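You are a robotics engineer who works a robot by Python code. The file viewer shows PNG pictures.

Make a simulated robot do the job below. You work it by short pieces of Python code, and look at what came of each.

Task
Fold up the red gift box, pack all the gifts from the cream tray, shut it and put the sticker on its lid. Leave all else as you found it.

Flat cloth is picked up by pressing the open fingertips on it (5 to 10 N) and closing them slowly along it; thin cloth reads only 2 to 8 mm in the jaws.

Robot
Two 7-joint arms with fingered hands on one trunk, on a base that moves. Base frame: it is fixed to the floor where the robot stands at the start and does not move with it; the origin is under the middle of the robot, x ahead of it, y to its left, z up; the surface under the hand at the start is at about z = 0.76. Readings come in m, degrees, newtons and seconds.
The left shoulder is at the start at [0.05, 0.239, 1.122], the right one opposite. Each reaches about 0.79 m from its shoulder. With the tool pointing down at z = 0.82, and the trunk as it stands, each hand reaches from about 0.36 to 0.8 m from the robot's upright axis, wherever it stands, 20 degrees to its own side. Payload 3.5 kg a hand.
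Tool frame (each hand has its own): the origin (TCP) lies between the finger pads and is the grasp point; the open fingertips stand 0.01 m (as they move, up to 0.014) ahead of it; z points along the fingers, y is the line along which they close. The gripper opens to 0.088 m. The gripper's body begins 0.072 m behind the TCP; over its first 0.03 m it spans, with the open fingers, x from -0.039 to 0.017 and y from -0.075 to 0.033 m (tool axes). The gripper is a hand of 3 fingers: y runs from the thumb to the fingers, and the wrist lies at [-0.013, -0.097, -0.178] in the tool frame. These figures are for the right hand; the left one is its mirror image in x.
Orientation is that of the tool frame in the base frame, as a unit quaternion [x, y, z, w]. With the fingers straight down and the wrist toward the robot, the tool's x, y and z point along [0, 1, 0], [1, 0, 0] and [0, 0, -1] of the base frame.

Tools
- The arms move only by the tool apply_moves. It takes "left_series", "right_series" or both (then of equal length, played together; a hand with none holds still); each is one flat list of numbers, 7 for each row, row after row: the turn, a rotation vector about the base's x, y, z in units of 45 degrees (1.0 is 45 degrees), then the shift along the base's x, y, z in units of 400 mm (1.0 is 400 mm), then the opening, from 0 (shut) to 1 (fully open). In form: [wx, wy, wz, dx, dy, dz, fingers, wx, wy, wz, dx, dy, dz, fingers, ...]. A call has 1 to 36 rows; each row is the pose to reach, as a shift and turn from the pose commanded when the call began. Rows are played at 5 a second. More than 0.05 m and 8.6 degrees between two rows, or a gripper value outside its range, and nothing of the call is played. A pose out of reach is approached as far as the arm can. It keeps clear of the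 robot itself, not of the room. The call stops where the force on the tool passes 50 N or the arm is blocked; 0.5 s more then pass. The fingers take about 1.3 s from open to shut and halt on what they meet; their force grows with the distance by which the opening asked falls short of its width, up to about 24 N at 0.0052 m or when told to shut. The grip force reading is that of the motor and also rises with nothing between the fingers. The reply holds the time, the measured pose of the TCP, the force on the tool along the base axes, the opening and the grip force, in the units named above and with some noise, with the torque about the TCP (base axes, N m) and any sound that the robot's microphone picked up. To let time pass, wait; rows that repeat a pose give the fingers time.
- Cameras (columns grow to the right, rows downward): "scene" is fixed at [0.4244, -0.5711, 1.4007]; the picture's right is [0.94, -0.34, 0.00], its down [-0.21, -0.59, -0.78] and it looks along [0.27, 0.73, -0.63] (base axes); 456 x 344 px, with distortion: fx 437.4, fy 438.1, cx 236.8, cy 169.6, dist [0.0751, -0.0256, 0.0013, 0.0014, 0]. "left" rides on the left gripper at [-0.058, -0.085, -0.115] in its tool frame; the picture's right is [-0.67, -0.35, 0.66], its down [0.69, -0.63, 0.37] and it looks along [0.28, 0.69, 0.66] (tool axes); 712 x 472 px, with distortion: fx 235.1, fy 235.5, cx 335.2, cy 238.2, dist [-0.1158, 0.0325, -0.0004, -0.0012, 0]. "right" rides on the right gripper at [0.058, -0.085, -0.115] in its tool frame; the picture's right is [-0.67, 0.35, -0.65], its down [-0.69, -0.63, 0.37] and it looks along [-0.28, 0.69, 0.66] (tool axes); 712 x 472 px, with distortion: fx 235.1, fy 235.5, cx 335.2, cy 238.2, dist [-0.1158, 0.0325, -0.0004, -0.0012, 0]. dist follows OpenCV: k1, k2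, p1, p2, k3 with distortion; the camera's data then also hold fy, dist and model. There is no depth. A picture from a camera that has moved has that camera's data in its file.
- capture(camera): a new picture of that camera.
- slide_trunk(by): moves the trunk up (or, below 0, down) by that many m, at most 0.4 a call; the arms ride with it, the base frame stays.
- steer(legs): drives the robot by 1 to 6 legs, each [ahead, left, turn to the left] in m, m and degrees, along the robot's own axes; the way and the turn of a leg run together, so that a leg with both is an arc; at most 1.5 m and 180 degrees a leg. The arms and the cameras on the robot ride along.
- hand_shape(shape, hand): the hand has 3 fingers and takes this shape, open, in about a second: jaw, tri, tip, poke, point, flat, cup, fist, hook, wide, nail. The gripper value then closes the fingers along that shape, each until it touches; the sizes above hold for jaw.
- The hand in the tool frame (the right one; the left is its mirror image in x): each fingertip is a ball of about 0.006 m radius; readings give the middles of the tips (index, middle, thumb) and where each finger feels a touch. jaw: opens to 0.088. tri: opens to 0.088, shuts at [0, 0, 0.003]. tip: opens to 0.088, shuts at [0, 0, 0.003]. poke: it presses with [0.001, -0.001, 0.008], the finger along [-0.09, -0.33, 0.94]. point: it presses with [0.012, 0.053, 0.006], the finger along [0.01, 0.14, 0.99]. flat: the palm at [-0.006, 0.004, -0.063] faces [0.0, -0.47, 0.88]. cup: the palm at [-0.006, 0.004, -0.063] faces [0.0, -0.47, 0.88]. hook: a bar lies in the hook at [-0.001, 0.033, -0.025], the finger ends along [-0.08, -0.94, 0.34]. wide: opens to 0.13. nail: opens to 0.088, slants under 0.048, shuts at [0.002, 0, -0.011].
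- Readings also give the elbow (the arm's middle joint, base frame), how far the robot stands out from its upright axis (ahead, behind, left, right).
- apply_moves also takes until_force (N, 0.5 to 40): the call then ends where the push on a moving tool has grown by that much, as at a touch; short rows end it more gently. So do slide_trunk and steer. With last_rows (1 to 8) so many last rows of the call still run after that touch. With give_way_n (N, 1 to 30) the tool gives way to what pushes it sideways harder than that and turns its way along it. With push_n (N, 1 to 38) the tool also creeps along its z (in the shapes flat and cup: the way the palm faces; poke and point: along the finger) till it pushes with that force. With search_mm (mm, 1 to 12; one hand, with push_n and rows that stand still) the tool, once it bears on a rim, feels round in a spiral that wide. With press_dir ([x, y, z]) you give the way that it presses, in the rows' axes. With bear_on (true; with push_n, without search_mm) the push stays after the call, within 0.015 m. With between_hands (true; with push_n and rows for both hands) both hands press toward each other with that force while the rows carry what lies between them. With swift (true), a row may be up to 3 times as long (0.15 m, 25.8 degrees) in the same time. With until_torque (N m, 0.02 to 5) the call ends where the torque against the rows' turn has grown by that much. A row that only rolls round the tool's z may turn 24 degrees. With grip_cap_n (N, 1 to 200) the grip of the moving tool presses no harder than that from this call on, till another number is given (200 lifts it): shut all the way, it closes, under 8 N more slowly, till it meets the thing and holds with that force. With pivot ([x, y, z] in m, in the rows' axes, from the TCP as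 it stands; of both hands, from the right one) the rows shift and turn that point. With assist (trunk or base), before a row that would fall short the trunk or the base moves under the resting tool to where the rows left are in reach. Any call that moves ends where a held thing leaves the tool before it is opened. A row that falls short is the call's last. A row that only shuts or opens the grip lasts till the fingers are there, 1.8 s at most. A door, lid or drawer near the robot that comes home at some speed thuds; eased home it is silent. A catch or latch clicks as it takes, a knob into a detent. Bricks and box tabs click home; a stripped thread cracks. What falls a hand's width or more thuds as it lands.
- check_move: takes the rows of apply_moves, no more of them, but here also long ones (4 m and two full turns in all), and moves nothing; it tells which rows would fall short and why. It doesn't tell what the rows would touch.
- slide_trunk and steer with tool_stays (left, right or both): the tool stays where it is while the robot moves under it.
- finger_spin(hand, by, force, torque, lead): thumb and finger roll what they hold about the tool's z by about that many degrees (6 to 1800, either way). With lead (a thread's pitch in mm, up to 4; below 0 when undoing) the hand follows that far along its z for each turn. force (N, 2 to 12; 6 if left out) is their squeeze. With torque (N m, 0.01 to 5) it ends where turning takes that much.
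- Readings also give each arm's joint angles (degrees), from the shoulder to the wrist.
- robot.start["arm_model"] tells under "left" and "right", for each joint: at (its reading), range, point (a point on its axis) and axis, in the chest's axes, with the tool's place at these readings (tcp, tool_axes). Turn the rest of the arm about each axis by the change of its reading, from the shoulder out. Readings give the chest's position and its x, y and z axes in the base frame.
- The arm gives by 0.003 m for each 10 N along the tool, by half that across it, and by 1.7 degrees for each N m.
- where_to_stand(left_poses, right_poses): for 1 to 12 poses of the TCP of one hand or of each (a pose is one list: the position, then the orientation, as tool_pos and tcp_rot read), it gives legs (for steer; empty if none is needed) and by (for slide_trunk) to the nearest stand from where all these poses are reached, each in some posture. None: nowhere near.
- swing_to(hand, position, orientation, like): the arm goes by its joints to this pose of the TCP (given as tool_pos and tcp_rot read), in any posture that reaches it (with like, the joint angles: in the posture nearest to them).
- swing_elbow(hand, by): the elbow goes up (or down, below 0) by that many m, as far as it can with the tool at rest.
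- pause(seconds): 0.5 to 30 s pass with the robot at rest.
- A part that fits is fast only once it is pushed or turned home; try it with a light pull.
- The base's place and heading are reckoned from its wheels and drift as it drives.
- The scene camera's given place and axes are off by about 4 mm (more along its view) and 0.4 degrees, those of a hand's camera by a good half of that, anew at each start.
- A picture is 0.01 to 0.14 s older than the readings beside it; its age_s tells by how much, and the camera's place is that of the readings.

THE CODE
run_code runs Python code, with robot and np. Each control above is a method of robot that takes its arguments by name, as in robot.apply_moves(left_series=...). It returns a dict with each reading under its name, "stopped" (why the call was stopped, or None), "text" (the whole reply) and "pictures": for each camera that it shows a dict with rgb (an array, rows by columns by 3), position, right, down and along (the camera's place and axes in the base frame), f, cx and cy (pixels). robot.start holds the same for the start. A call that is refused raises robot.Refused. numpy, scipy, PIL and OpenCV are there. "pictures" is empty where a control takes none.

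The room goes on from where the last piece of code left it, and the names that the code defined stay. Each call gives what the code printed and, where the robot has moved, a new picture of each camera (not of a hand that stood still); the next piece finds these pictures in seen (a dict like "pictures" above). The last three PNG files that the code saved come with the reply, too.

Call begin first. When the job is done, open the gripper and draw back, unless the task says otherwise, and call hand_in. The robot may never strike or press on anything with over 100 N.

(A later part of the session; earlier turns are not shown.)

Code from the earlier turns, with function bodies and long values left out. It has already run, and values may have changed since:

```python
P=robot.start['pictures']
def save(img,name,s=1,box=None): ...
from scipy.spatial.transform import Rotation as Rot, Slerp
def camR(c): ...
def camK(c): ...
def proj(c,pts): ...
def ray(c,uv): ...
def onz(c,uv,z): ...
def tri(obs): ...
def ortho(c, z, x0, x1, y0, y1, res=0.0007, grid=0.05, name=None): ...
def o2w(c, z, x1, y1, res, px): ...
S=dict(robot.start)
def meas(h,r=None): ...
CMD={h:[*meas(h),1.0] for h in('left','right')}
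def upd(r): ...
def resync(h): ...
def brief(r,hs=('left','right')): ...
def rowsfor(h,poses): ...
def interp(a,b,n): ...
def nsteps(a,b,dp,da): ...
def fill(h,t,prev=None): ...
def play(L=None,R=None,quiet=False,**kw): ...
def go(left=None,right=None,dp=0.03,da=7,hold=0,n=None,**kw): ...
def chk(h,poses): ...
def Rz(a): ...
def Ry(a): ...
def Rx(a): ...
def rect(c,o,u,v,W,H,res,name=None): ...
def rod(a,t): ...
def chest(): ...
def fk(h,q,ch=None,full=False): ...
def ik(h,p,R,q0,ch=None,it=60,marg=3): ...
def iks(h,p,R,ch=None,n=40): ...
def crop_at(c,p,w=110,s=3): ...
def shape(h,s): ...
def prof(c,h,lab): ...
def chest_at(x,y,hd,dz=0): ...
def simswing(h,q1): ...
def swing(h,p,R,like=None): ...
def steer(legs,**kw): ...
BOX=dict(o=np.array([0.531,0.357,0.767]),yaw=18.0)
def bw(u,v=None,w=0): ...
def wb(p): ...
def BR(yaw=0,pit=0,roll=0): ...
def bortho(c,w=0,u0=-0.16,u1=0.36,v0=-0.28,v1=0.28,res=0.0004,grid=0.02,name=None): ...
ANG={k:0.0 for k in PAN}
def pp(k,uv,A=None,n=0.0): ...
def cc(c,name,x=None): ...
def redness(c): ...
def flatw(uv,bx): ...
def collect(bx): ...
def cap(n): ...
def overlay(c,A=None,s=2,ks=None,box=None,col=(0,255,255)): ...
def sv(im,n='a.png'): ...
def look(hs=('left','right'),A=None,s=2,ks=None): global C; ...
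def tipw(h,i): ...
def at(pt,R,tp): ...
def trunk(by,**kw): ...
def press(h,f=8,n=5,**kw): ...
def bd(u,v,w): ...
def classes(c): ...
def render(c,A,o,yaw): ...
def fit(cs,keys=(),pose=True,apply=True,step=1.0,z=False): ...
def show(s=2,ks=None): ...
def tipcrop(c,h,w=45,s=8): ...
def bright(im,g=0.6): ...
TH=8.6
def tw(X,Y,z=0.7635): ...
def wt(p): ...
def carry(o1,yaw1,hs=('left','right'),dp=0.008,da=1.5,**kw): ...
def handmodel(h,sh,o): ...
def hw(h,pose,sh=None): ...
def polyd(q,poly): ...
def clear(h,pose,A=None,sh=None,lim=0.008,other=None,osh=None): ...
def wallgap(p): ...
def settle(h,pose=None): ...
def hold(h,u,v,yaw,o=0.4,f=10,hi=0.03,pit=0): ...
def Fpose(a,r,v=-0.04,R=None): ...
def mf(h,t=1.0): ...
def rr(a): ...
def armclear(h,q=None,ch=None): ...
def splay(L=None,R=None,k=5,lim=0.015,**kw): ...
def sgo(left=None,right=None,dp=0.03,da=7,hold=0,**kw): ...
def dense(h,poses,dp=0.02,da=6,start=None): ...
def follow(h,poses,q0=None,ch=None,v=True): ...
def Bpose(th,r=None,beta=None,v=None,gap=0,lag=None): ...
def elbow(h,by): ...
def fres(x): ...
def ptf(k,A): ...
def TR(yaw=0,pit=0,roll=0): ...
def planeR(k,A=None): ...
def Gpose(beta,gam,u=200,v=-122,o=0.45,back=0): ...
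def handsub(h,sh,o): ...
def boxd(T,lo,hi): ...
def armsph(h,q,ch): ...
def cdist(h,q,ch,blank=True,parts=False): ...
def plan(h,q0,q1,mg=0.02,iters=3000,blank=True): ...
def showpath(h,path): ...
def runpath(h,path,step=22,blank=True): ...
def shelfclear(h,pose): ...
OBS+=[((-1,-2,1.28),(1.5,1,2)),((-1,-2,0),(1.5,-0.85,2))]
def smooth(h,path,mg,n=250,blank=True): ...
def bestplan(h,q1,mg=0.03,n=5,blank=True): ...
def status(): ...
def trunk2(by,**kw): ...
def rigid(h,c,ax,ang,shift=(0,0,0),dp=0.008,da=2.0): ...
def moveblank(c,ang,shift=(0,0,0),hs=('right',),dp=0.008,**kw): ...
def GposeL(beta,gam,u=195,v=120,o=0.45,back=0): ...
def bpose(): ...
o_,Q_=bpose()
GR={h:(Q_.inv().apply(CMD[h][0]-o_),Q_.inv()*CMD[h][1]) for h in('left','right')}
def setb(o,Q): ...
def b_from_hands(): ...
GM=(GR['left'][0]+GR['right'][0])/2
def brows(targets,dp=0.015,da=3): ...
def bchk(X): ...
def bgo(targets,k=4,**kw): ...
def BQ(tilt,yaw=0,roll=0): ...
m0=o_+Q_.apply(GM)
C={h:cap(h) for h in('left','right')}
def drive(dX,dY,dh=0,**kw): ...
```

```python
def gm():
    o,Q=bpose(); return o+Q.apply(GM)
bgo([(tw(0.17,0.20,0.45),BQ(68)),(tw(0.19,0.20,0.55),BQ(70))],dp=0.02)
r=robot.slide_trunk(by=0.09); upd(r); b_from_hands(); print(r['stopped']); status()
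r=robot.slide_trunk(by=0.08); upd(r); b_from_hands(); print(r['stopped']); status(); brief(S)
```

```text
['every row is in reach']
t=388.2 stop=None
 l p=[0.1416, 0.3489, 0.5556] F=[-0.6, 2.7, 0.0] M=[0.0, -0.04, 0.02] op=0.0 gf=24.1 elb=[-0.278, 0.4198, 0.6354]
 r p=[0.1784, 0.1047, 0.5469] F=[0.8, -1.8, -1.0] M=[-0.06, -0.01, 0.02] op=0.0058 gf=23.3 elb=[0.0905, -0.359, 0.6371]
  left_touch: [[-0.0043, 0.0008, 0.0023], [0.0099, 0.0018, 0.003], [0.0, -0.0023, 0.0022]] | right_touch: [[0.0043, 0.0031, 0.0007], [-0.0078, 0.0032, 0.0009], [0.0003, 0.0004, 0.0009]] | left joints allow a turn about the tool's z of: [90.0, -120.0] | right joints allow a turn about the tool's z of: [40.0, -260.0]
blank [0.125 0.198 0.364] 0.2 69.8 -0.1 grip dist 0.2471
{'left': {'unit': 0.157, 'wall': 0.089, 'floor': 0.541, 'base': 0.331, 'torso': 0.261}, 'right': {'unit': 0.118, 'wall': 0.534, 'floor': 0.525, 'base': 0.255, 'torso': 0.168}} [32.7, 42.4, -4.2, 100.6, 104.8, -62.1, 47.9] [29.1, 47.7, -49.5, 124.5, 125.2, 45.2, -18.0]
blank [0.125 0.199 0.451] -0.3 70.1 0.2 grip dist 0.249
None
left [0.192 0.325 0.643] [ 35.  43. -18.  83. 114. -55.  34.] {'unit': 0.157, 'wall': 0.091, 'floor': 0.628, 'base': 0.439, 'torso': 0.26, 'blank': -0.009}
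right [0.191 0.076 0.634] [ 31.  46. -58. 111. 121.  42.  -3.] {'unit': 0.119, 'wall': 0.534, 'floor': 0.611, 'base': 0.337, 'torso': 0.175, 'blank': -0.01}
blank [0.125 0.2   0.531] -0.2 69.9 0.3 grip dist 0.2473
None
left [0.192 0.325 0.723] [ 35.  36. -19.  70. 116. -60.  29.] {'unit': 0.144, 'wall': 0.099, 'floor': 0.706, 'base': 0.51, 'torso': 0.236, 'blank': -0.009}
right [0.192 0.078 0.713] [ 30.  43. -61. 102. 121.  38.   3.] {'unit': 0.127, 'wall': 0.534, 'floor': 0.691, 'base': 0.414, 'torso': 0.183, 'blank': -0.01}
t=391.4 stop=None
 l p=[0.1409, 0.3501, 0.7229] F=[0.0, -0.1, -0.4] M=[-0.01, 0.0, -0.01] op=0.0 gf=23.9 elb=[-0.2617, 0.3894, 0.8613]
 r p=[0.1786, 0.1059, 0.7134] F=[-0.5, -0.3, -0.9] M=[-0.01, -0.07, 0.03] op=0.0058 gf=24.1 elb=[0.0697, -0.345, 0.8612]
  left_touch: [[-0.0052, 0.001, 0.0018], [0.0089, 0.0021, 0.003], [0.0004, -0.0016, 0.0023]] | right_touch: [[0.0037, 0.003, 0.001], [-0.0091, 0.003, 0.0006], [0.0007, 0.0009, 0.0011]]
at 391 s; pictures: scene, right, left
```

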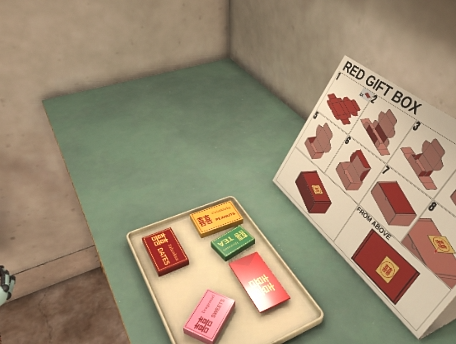

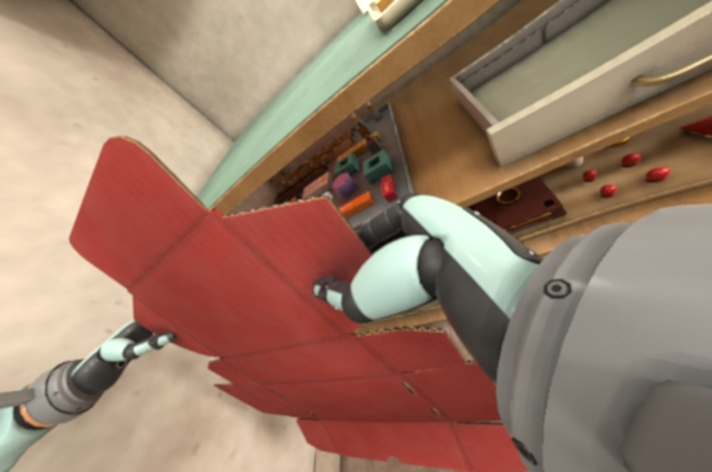

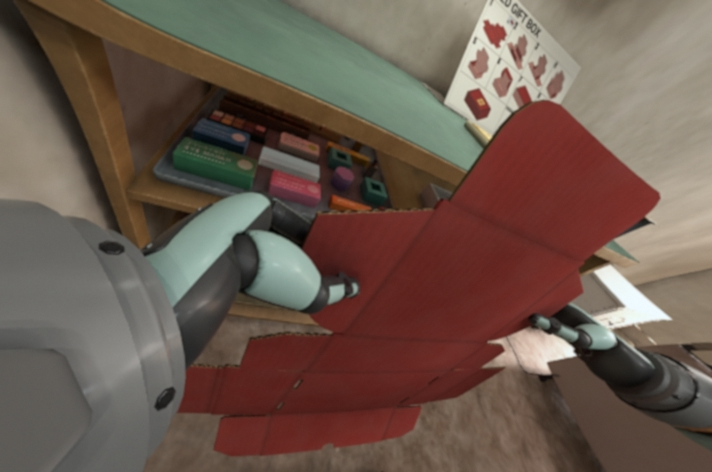

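```python
bgo([(tw(0.22,0.19,0.90),BQ(70)),(tw(0.25,0.19,1.02),BQ(68))],dp=0.02)
r=robot.slide_trunk(by=0.06); upd(r); b_from_hands(); print(r['stopped'],S['chest position'])
bgo([(tw(0.27,0.19,1.15),BQ(66))],dp=0.02)
C={h:cap(h) for h in('left','right','scene')}; sv(np.hstack([overlay(C[h],s=1.3) for h in ('left','right')]))
```

```text
['every row is in reach']
t=397.9 stop=None
 l p=[0.1988, 0.347, 1.0249] F=[1.0, -2.1, 0.2] M=[-0.03, -0.04, -0.01] op=0.0 gf=24.0 elb=[-0.2022, 0.4564, 1.0135]
 r p=[0.2372, 0.1005, 1.0194] F=[0.1, 2.3, 0.3] M=[0.02, 0.0, 0.02] op=0.005 gf=23.7 elb=[0.1676, -0.3287, 1.2014]
  left_touch: [[-0.0047, 0.0015, 0.0018], [0.0105, 0.0024, 0.0027], [0.0, -0.0012, 0.003]] | right_touch: [[0.0055, 0.003, 0.0024], [-0.0091, 0.0033, 0.0017], [-0.0001, -0.0003, 0.0009]] | left joints allow a turn about the tool's z of: [100.0, -90.0] | right joints allow a turn about the tool's z of: [0.0, -310.0]
blank [0.177 0.187 0.837] 0.0 68.3 -0.1 grip dist 0.2495
{'left': {'unit': 0.268, 'wall': 0.068, 'floor': 0.943, 'base': 0.682, 'torso': 0.304}, 'right': {'unit': 0.079, 'wall': 0.546, 'floor': 0.998, 'base': 0.724, 'torso': 0.216}} [64.1, 54.0, -24.7, 83.5, 120.3, -71.9, 74.2] [114.1, 75.8, -111.5, 132.5, 164.2, 50.8, 19.6]
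blank [0.177 0.187 0.896] 0.4 68.1 -0.6 grip dist 0.2478
None [-0.2778, -0.0573, 1.1544]
['every row is in reach']
t=400.5 stop=None
 l p=[0.2195, 0.3504, 1.1586] F=[-0.4, 2.3, 0.1] M=[0.03, -0.01, -0.05] op=0.0 gf=23.9 elb=[-0.1737, 0.4335, 1.1373]
 r p=[0.2581, 0.1039, 1.1488] F=[0.5, -3.1, -0.4] M=[0.03, -0.02, 0.0] op=0.005 gf=24.2 elb=[0.1059, -0.3038, 1.3632]
  left_touch: [[-0.0052, 0.0009, 0.0028], [0.0105, 0.0018, 0.0027], [0.0014, -0.0024, 0.003]] | right_touch: [[0.0047, 0.0023, 0.0027], [-0.0094, 0.0042, 0.0025], [0.0003, -0.0007, 0.0006]] | left joints allow a turn about the tool's z of: [80.0, -60.0] | right joints allow a turn about the tool's z of: [90.0, -330.0]
blank [0.191 0.188 0.972] -0.7 66.0 0.6 grip dist 0.2497
{'left': {'unit': 0.386, 'wall': 0.088, 'floor': 1.069, 'base': 0.795, 'torso': 0.292}, 'right': {'unit': 0.131, 'wall': 0.545, 'floor': 1.125, 'base': 0.856, 'torso': 0.243}} [77.1, 49.7, -31.8, 65.4, 127.3, -80.3, 74.7] [139.3, 66.5, -137.1, 121.7, 165.0, 33.7, 49.0]
at 400 s; pictures: scene, right, left, a.png
```

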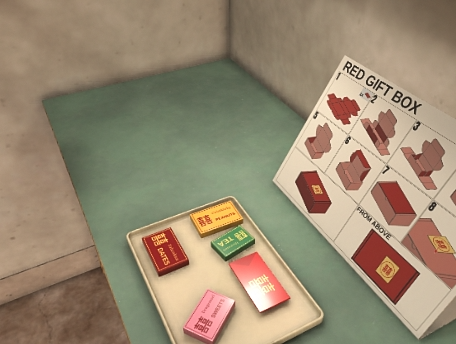

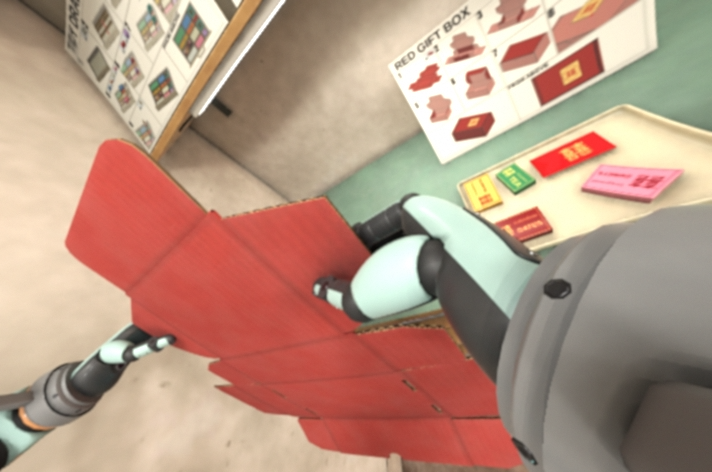

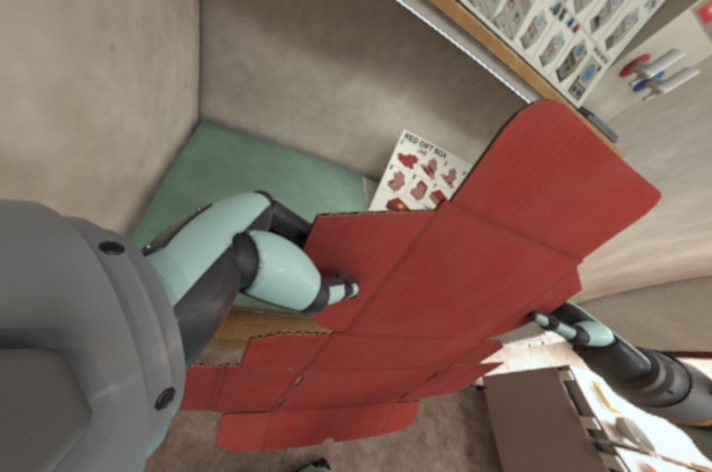

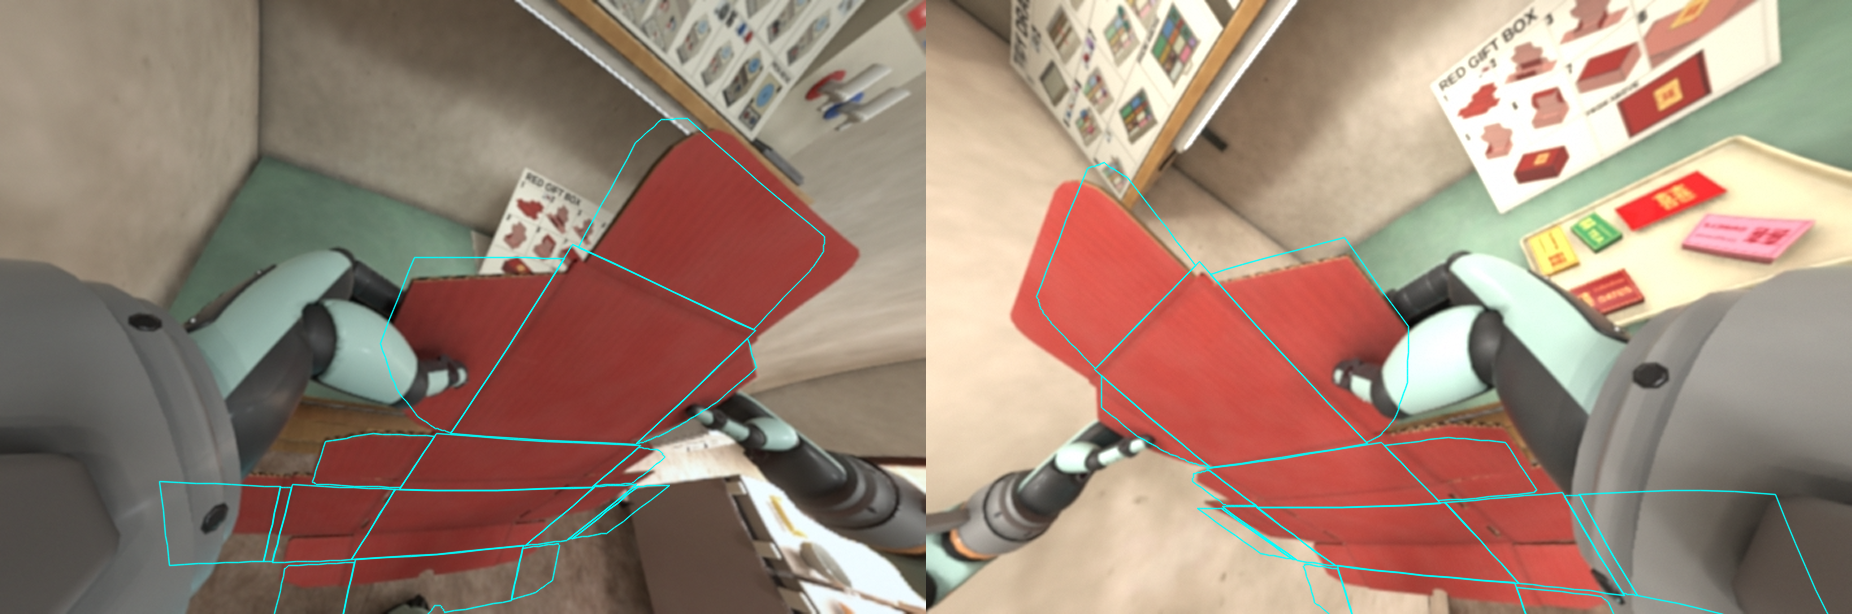

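```python
def onplane(c,uv,n,d):
    r=ray(c,[uv])[0]; n=np.array(n,float); return c['position']+r*(d-c['position']@n)/(r@n)
print(wt(onplane(C['right'],(157,155),tw(0,1,0),0.62)),wt(onplane(P['left'],(35,105),tw(1,0,0),0.97)),wt(onplane(P['left'],(120,78),tw(1,0,0),0.97)))
sv_=(BOX['o'].copy(),BOX['yaw'],dict(ANG)); fit([C['left'],C['right']],['tilt','DL','DR'],z=True); print(wt(bw(pp('F',(-141,0)))),wt(bw(pp('T',(342,0)))))
BOX['o'],BOX['yaw']=sv_[:2]; ANG.update(sv_[2])
elbow('right',-0.12)
drive(0,0,-9,tool_stays='both'); b_from_hands(); status(); brief(S)
```

```text
[0.77707972 0.62       1.31382158] [0.97       0.59315402 1.29365744] [0.97       0.46175287 1.21886013]
fit [0.181  0.2167 0.9604] 9.23 {'tilt': 72.8, 'DL': 1.6, 'DR': -0.0} gain 22740
[0.134681   0.18591037 0.84956248] [0.31230864 0.18829608 1.28698276]
t=401.0 stop=None
 r p=[0.2579, 0.1037, 1.149] F=[-0.3, -2.1, -1.4] M=[0.02, -0.01, 0.05] op=0.005 gf=23.9 elb=[0.1084, -0.3021, 1.3657]
  left_touch: [[-0.0055, 0.0001, 0.0019], [0.0097, 0.0022, 0.0029], [-0.0002, -0.0026, 0.0031]] | right_touch: [[0.0054, 0.0028, 0.0022], [-0.0101, 0.0037, 0.0019], [0.0011, -0.0005, 0.0014]] | right hand out of reach, approached as far as the arm can: row 1
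[139.4, 66.5, -137.1, 121.7, 165.0, 33.8, 48.9] (0.377, 0.641)
None robot [-0.3   -0.016] 9.5 []
blank [0.19  0.189 0.972] -0.1 66.0 0.1 grip dist 0.248
left [0.27  0.314 1.159] [ 66.  65. -26.  78. 129. -77.  78.] {'unit': 0.387, 'wall': 0.071, 'floor': 1.064, 'base': 0.8, 'torso': 0.314, 'blank': -0.009}
right [0.269 0.066 1.149] [ 135.   54. -129.  113.  164.   29.   55.] {'unit': 0.15, 'wall': 0.545, 'floor': 1.125, 'base': 0.863, 'torso': 0.223, 'blank': -0.01}
t=402.8 stop=None
 l p=[0.2196, 0.3507, 1.1586] F=[-0.4, 2.6, -0.8] M=[-0.01, 0.0, -0.01] op=0.0 gf=24.2 elb=[-0.1723, 0.4541, 1.135]
 r p=[0.2563, 0.1056, 1.1487] F=[0.5, -1.9, -0.2] M=[0.01, -0.02, -0.01] op=0.0056 gf=24.3 elb=[0.0865, -0.2976, 1.3627]
  left_touch: [[-0.0047, -0.0002, 0.0024], [0.0108, 0.0012, 0.002], [0.0, -0.0034, 0.0027]] | right_touch: [[0.0053, 0.0026, 0.0028], [-0.0104, 0.0041, 0.0011], [0.0001, -0.0004, 0.0004]]
at 403 s; pictures: scene
```

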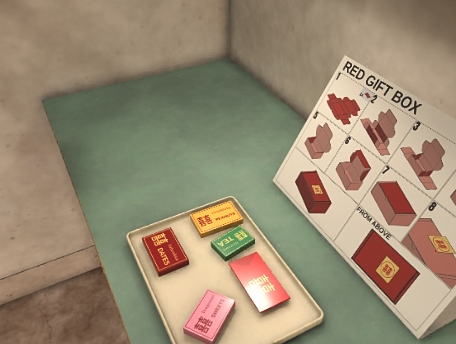

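```python
OBS.append(((0.76,-0.55,1.26),(1,0.62,1.6)))
bgo([(tw(0.235,0.243,1.14),BQ(55))],dp=0.012)
drive(0.20,0.02); b_from_hands(); status()
drive(0.165,0.015); b_from_hands(); status()
def fitheld(keys=('tilt','lid','B')):
    global C
    C={h:cap(h) for h in('left','right','scene')}
    sv_=(BOX['o'].copy(),BOX['yaw'],dict(ANG)); fit([C['left'],C['right'],C['scene']],list(keys),z=True)
    print('foot',wt(bw(pp('F',(-141,0)))).round(3),'crease',wt(bw(pp('base',(-69,0)))).round(3),'Rflap',wt(bw(pp('IR',(-63,-262)))).round(3))
    sv(np.hstack([overlay(C[h],s=1.3) for h in ('left','right')])); sv(overlay(C['scene'],s=2.5),'b.png')
    BOX['o'],BOX['yaw']=sv_[:2]; ANG.update(sv_[2])
fitheld(('tilt',))
```

```text
['every row is in reach']
t=405.8 stop=None
 l p=[0.1802, 0.3969, 1.1439] F=[1.0, 0.0, 0.1] M=[0.01, 0.03, -0.03] op=0.0 gf=23.9 elb=[-0.193, 0.4667, 1.1497]
 r p=[0.214, 0.1505, 1.1353] F=[0.5, -0.2, -0.6] M=[0.01, -0.04, 0.0] op=0.006 gf=24.5 elb=[0.0551, -0.2249, 1.395]
  left_touch: [[-0.0046, -0.0002, 0.0021], [0.0098, 0.0009, 0.0021], [0.0002, -0.0032, 0.0031]] | right_touch: [[0.0031, 0.0026, 0.0009], [-0.01, 0.005, 0.001], [0.0001, 0.0001, 0.0009]] | left joints allow a turn about the tool's z of: [100.0, -50.0] | right joints allow a turn about the tool's z of: [80.0, -360.0]
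blank [0.123 0.239 0.976] 0.2 55.1 -0.2 grip dist 0.2489
{'left': {'unit': 0.377, 'wall': 0.045, 'floor': 1.08, 'base': 0.812, 'torso': 0.319}, 'right': {'unit': 0.223, 'wall': 0.493, 'floor': 1.108, 'base': 0.859, 'torso': 0.162}} [65.9, 69.8, -28.3, 71.1, 141.1, -90.8, 82.0] [144.2, 40.5, -135.8, 111.8, 165.0, 25.5, 78.7]
None robot [-0.101 -0.002] 9.3 []
blank [0.323 0.258 0.975] 0.2 54.9 -0.2 grip dist 0.2479
left [0.437 0.384 1.142] [ 66.  70. -28.  71. 141. -91.  82.] {'unit': 0.306, 'wall': 0.026, 'floor': 1.079, 'base': 0.813, 'torso': 0.322, 'blank': -0.009}
right [0.434 0.137 1.134] [ 144.   40. -136.  112.  165.   26.   79.] {'unit': 0.196, 'wall': 0.474, 'floor': 1.107, 'base': 0.859, 'torso': 0.159, 'blank': -0.01}
None robot [0.064 0.011] 9.2 []
blank [0.484 0.27  0.975] 0.2 55.1 -0.3 grip dist 0.2477
left [0.597 0.396 1.143] [ 66.  70. -28.  72. 141. -91.  82.] {'unit': 0.157, 'wall': 0.013, 'floor': 1.08, 'base': 0.814, 'torso': 0.324, 'blank': -0.009}
right [0.596 0.148 1.134] [ 144.   40. -136.  112.  165.   26.   79.] {'unit': 0.167, 'wall': 0.461, 'floor': 1.109, 'base': 0.86, 'torso': 0.158, 'blank': -0.01}
fit [0.4612 0.3426 0.9583] 9.51 {'tilt': 63.6} gain 29947
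foot [0.414 0.269 0.861] crease [0.477 0.269 0.897] Rflap [0.482 0.007 0.903]
at 410 s; pictures: scene, right, left, a.png, b.png
```

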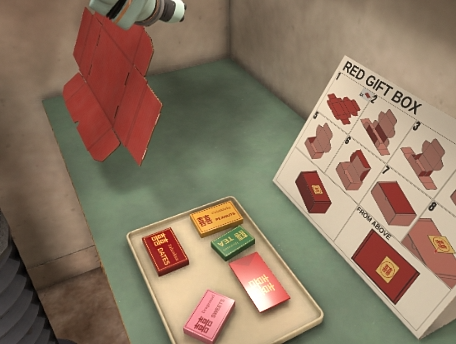

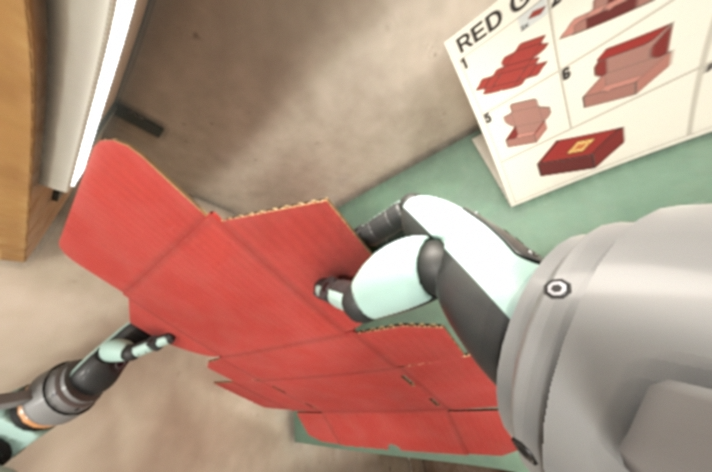

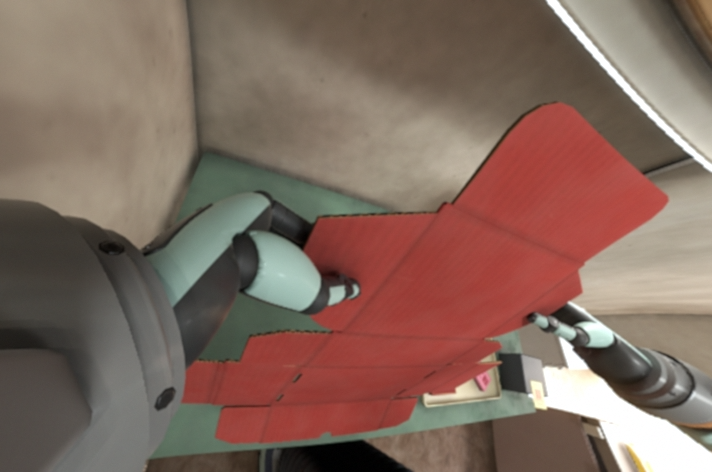

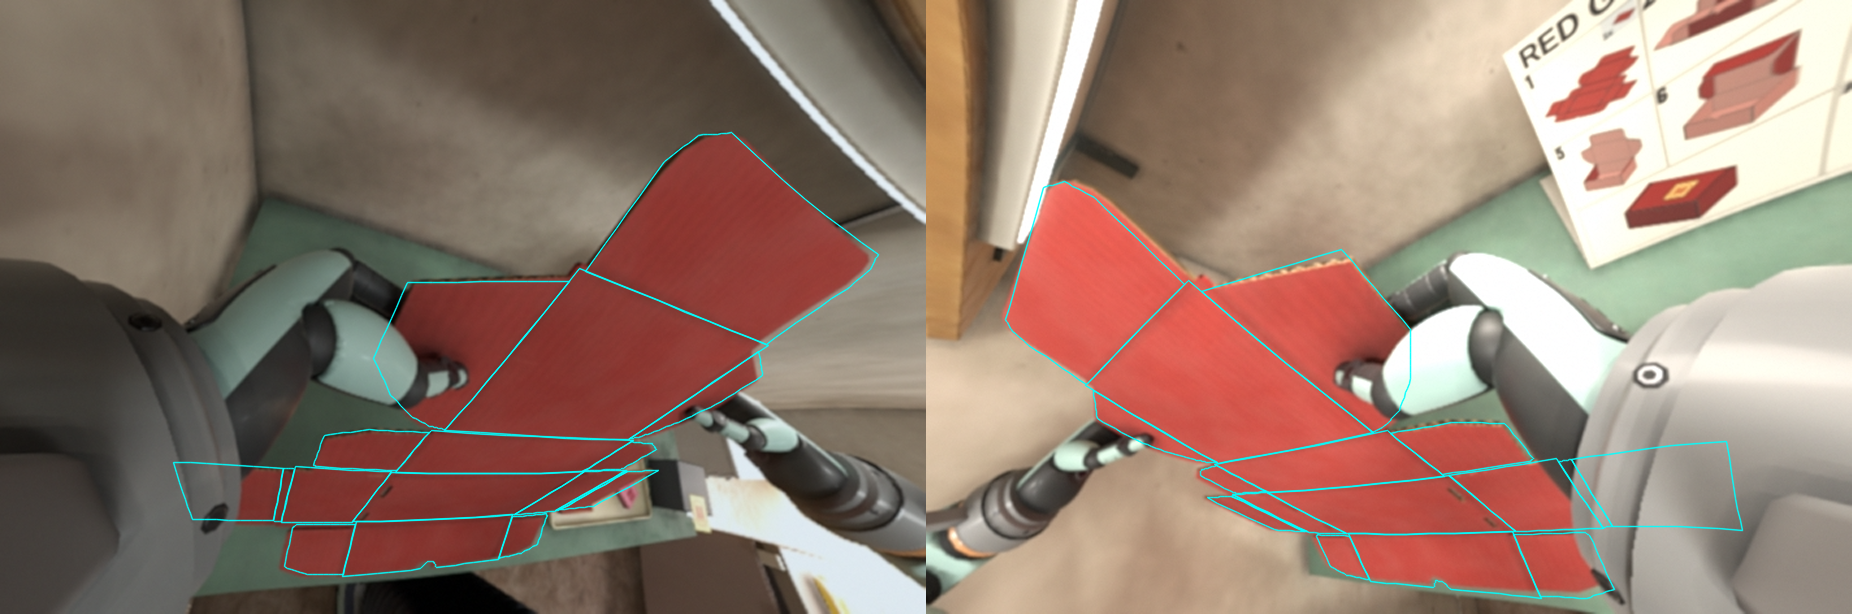

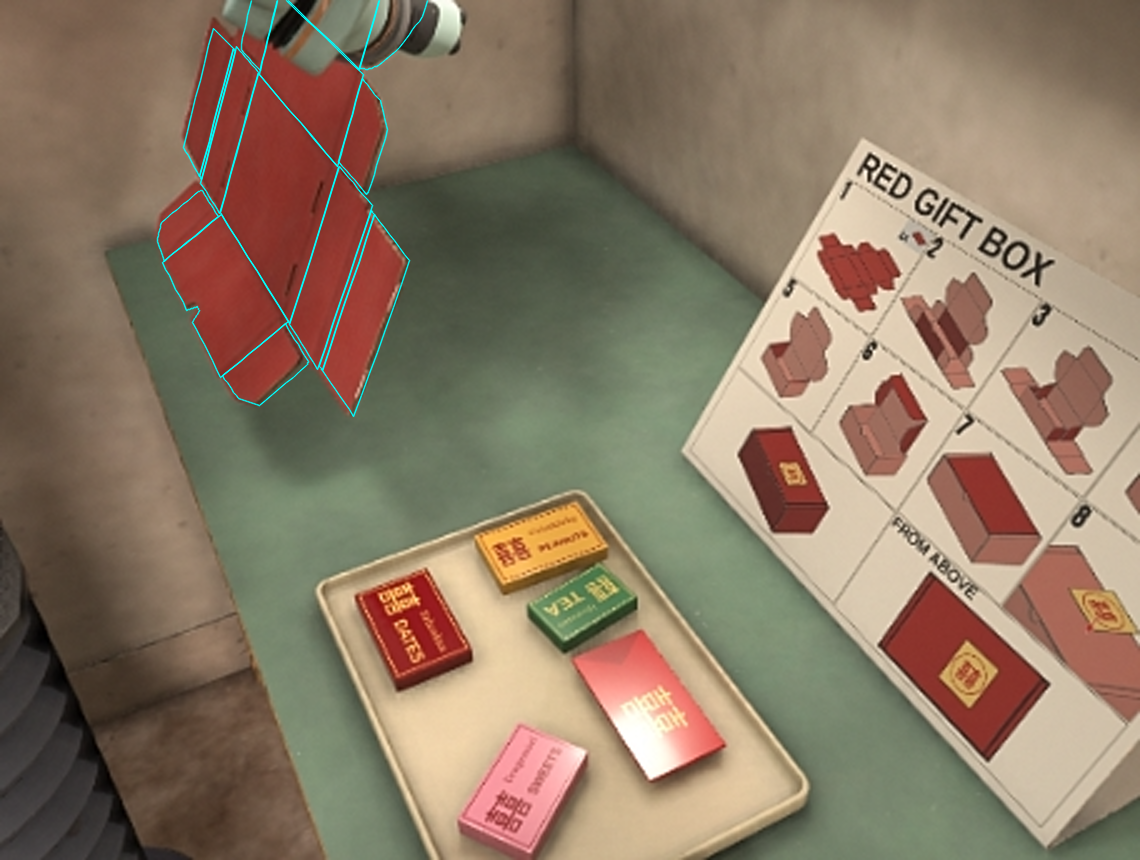

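```python
elbow('left',-0.06); status()
r=robot.slide_trunk(by=-0.07); upd(r); b_from_hands(); print(r['stopped'],S['chest position']); status()
bgo([(tw(0.62,0.276,1.03),BQ(42))],dp=0.012,k=3)
fitheld(('tilt',))
```

```text
t=411.1 stop=None
 l p=[0.5309, 0.4807, 1.1427] F=[-0.9, 1.0, -0.7] M=[-0.03, 0.01, 0.0] op=0.0 gf=23.6 elb=[0.1987, 0.5241, 1.094]
  left_touch: [[-0.0047, -0.0008, 0.0019], [0.0097, 0.0012, 0.0015], [0.0001, -0.0025, 0.0016]] | right_touch: [[0.0031, 0.003, 0.0009], [-0.0093, 0.0037, 0.0005], [-0.0001, -0.0003, 0.0009]]
[60.5, 53.6, 0.1, 70.9, 127.5, -114.1, 96.4] (0.273, 0.038)
left [0.597 0.396 1.143] [  60.   54.    0.   71.  128. -114.   96.] {'unit': 0.159, 'wall': 0.026, 'floor': 1.022, 'base': 0.758, 'torso': 0.307, 'blank': -0.009}
right [0.595 0.148 1.134] [ 144.   40. -136.  112.  165.   26.   79.] {'unit': 0.167, 'wall': 0.462, 'floor': 1.107, 'base': 0.857, 'torso': 0.16, 'blank': -0.01}
blank [0.483 0.27  0.907] 0.1 55.0 -0.4 grip dist 0.2486
None [0.0989, 0.0349, 1.0811]
left [0.596 0.396 1.075] [ 64.  73. -18.  80. 140. -93.  88.] {'unit': 0.189, 'wall': 0.004, 'floor': 0.992, 'base': 0.733, 'torso': 0.328, 'blank': -0.009}
right [0.595 0.148 1.066] [ 156.   41. -140.  118.  165.   29.   81.] {'unit': 0.146, 'wall': 0.463, 'floor': 1.04, 'base': 0.793, 'torso': 0.131, 'blank': -0.01}
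['every row is in reach']
t=415.2 stop=None
 l p=[0.5531, 0.4883, 1.0337] F=[-0.1, 2.6, -0.8] M=[0.01, 0.01, 0.0] op=0.0003 gf=24.0 elb=[0.2082, 0.5502, 1.0649]
 r p=[0.5899, 0.2444, 1.0237] F=[0.3, -2.1, -0.6] M=[-0.01, -0.05, 0.02] op=0.006 gf=24.3 elb=[0.4473, -0.1346, 1.305]
  left_touch: [[-0.0053, 0.0003, 0.0028], [0.0096, 0.0013, 0.0019], [0.0002, -0.0027, 0.0019]] | right_touch: [[0.0025, 0.0023, 0.0015], [-0.01, 0.0041, 0.0011], [0.0002, -0.0005, 0.0012]] | left joints allow a turn about the tool's z of: [100.0, -40.0] | right joints allow a turn about the tool's z of: [70.0, -360.0]
blank [0.474 0.276 0.894] -0.3 42.3 0.3 grip dist 0.2469
{'left': {'unit': 0.15, 'wall': 0.019, 'floor': 0.995, 'base': 0.731, 'torso': 0.32}, 'right': {'unit': 0.122, 'wall': 0.459, 'floor': 0.992, 'base': 0.77, 'torso': 0.156}} [72.6, 67.1, -28.6, 65.6, 143.0, -104.7, 93.4] [146.3, 41.5, -136.4, 109.2, 159.5, 14.9, 95.9]
fit [0.4528 0.3451 0.868 ] 8.8 {'tilt': 52.4} gain 35272
foot [0.389 0.273 0.791] crease [0.457 0.273 0.813] Rflap [0.463 0.011 0.817]
at 415 s; pictures: scene, right, left, a.png, b.png
```

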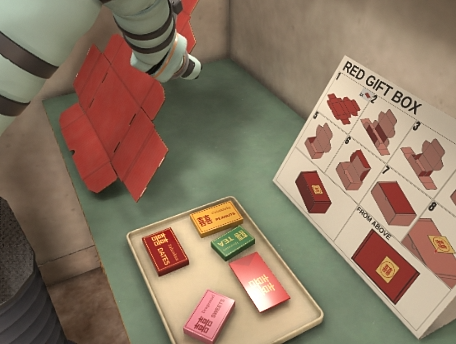

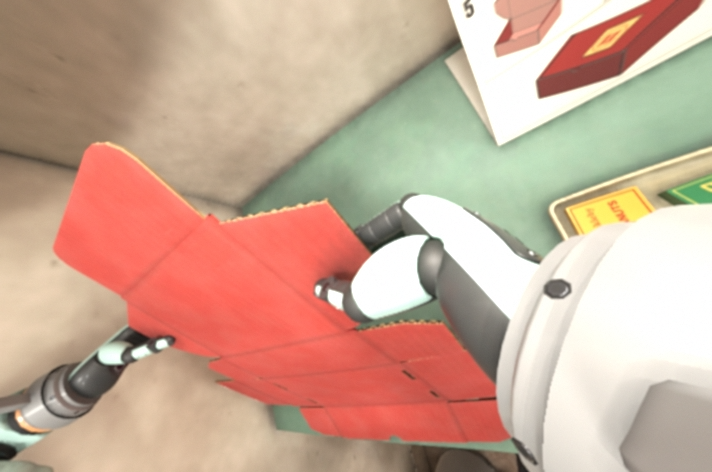

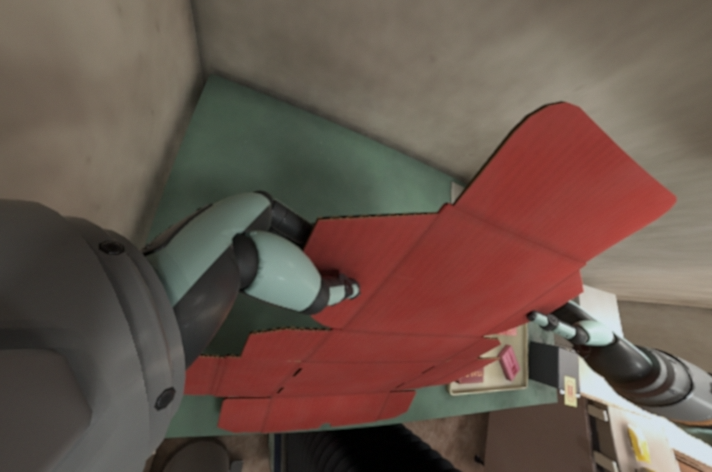

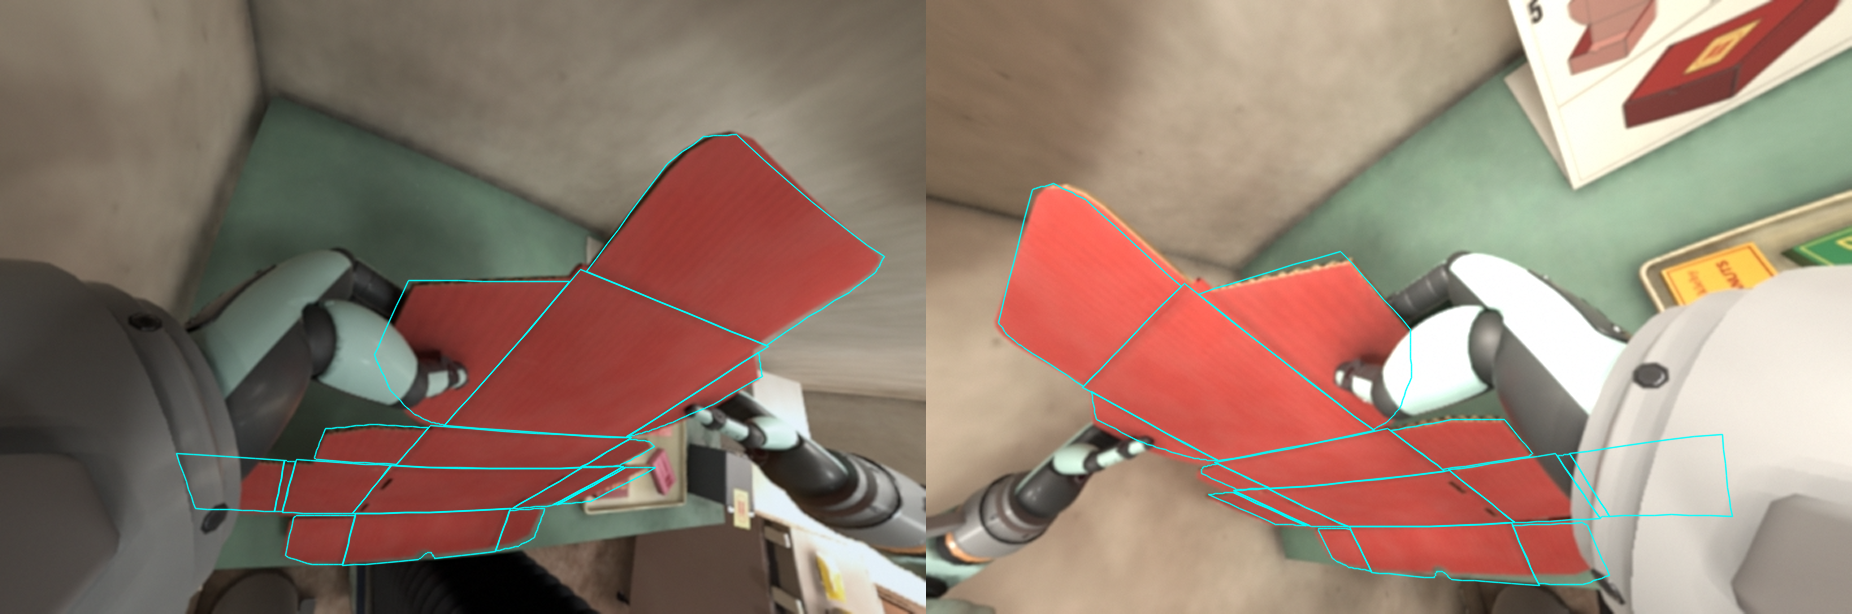

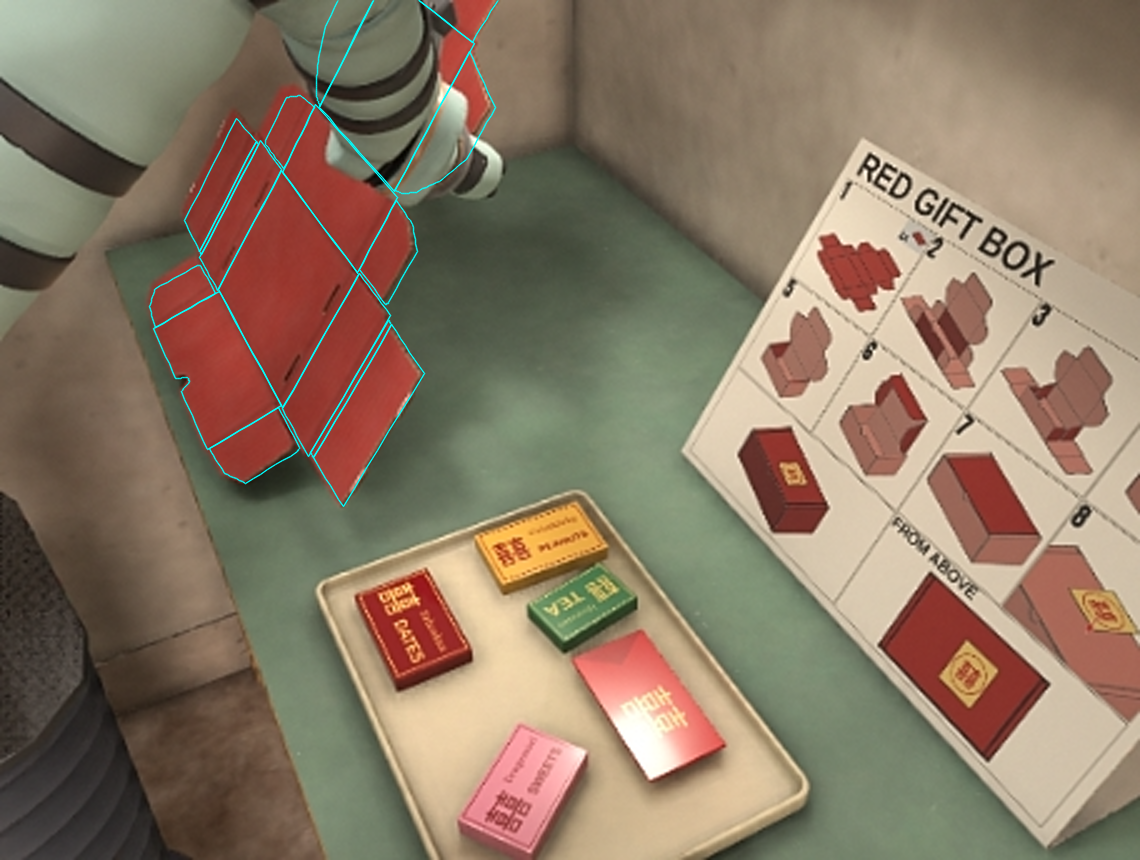

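```python
bgo([(tw(0.64,0.276,0.97),BQ(33)),(tw(0.652,0.276,0.915),BQ(30))],dp=0.008,k=3)
fitheld(('tilt','F'))
```

```text
['every row is in reach']
t=421.6 stop=None
 l p=[0.5892, 0.4924, 0.9183] F=[0.1, -0.5, -0.5] M=[-0.05, 0.03, 0.01] op=0.0001 gf=23.7 elb=[0.2699, 0.5064, 1.0403]
 r p=[0.6206, 0.248, 0.9104] F=[0.2, 0.3, -0.1] M=[0.01, 0.0, -0.01] op=0.0059 gf=24.2 elb=[0.5083, -0.1277, 1.2077]
  left_touch: [[-0.0044, -0.0007, 0.0026], [0.0109, 0.0013, 0.0026], [-0.0001, -0.003, 0.003]] | right_touch: [[0.0056, 0.0031, 0.0015], [-0.0101, 0.0042, 0.0014], [-0.0004, 0.0004, 0.0007]] | left joints allow a turn about the tool's z of: [70.0, -10.0] | right joints allow a turn about the tool's z of: [70.0, -180.0]
blank [0.482 0.274 0.814] -0.0 30.1 0.0 grip dist 0.2465
{'left': {'unit': 0.128, 'wall': 0.024, 'floor': 0.893, 'base': 0.703, 'torso': 0.298}, 'right': {'unit': 0.086, 'wall': 0.459, 'floor': 0.878, 'base': 0.685, 'torso': 0.216}} [76.5, 52.4, -35.9, 40.0, 139.1, -110.5, 86.4] [123.7, 40.3, -127.2, 95.6, 147.3, 5.3, 106.6]
fit [0.4403 0.343  0.8024] 8.71 {'tilt': 33.7, 'F': 41.1} gain 7578
foot [0.358 0.273 0.773] crease [0.429 0.273 0.764] Rflap [0.435 0.011 0.767]
at 422 s; pictures: scene, right, left, a.png, b.png
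```

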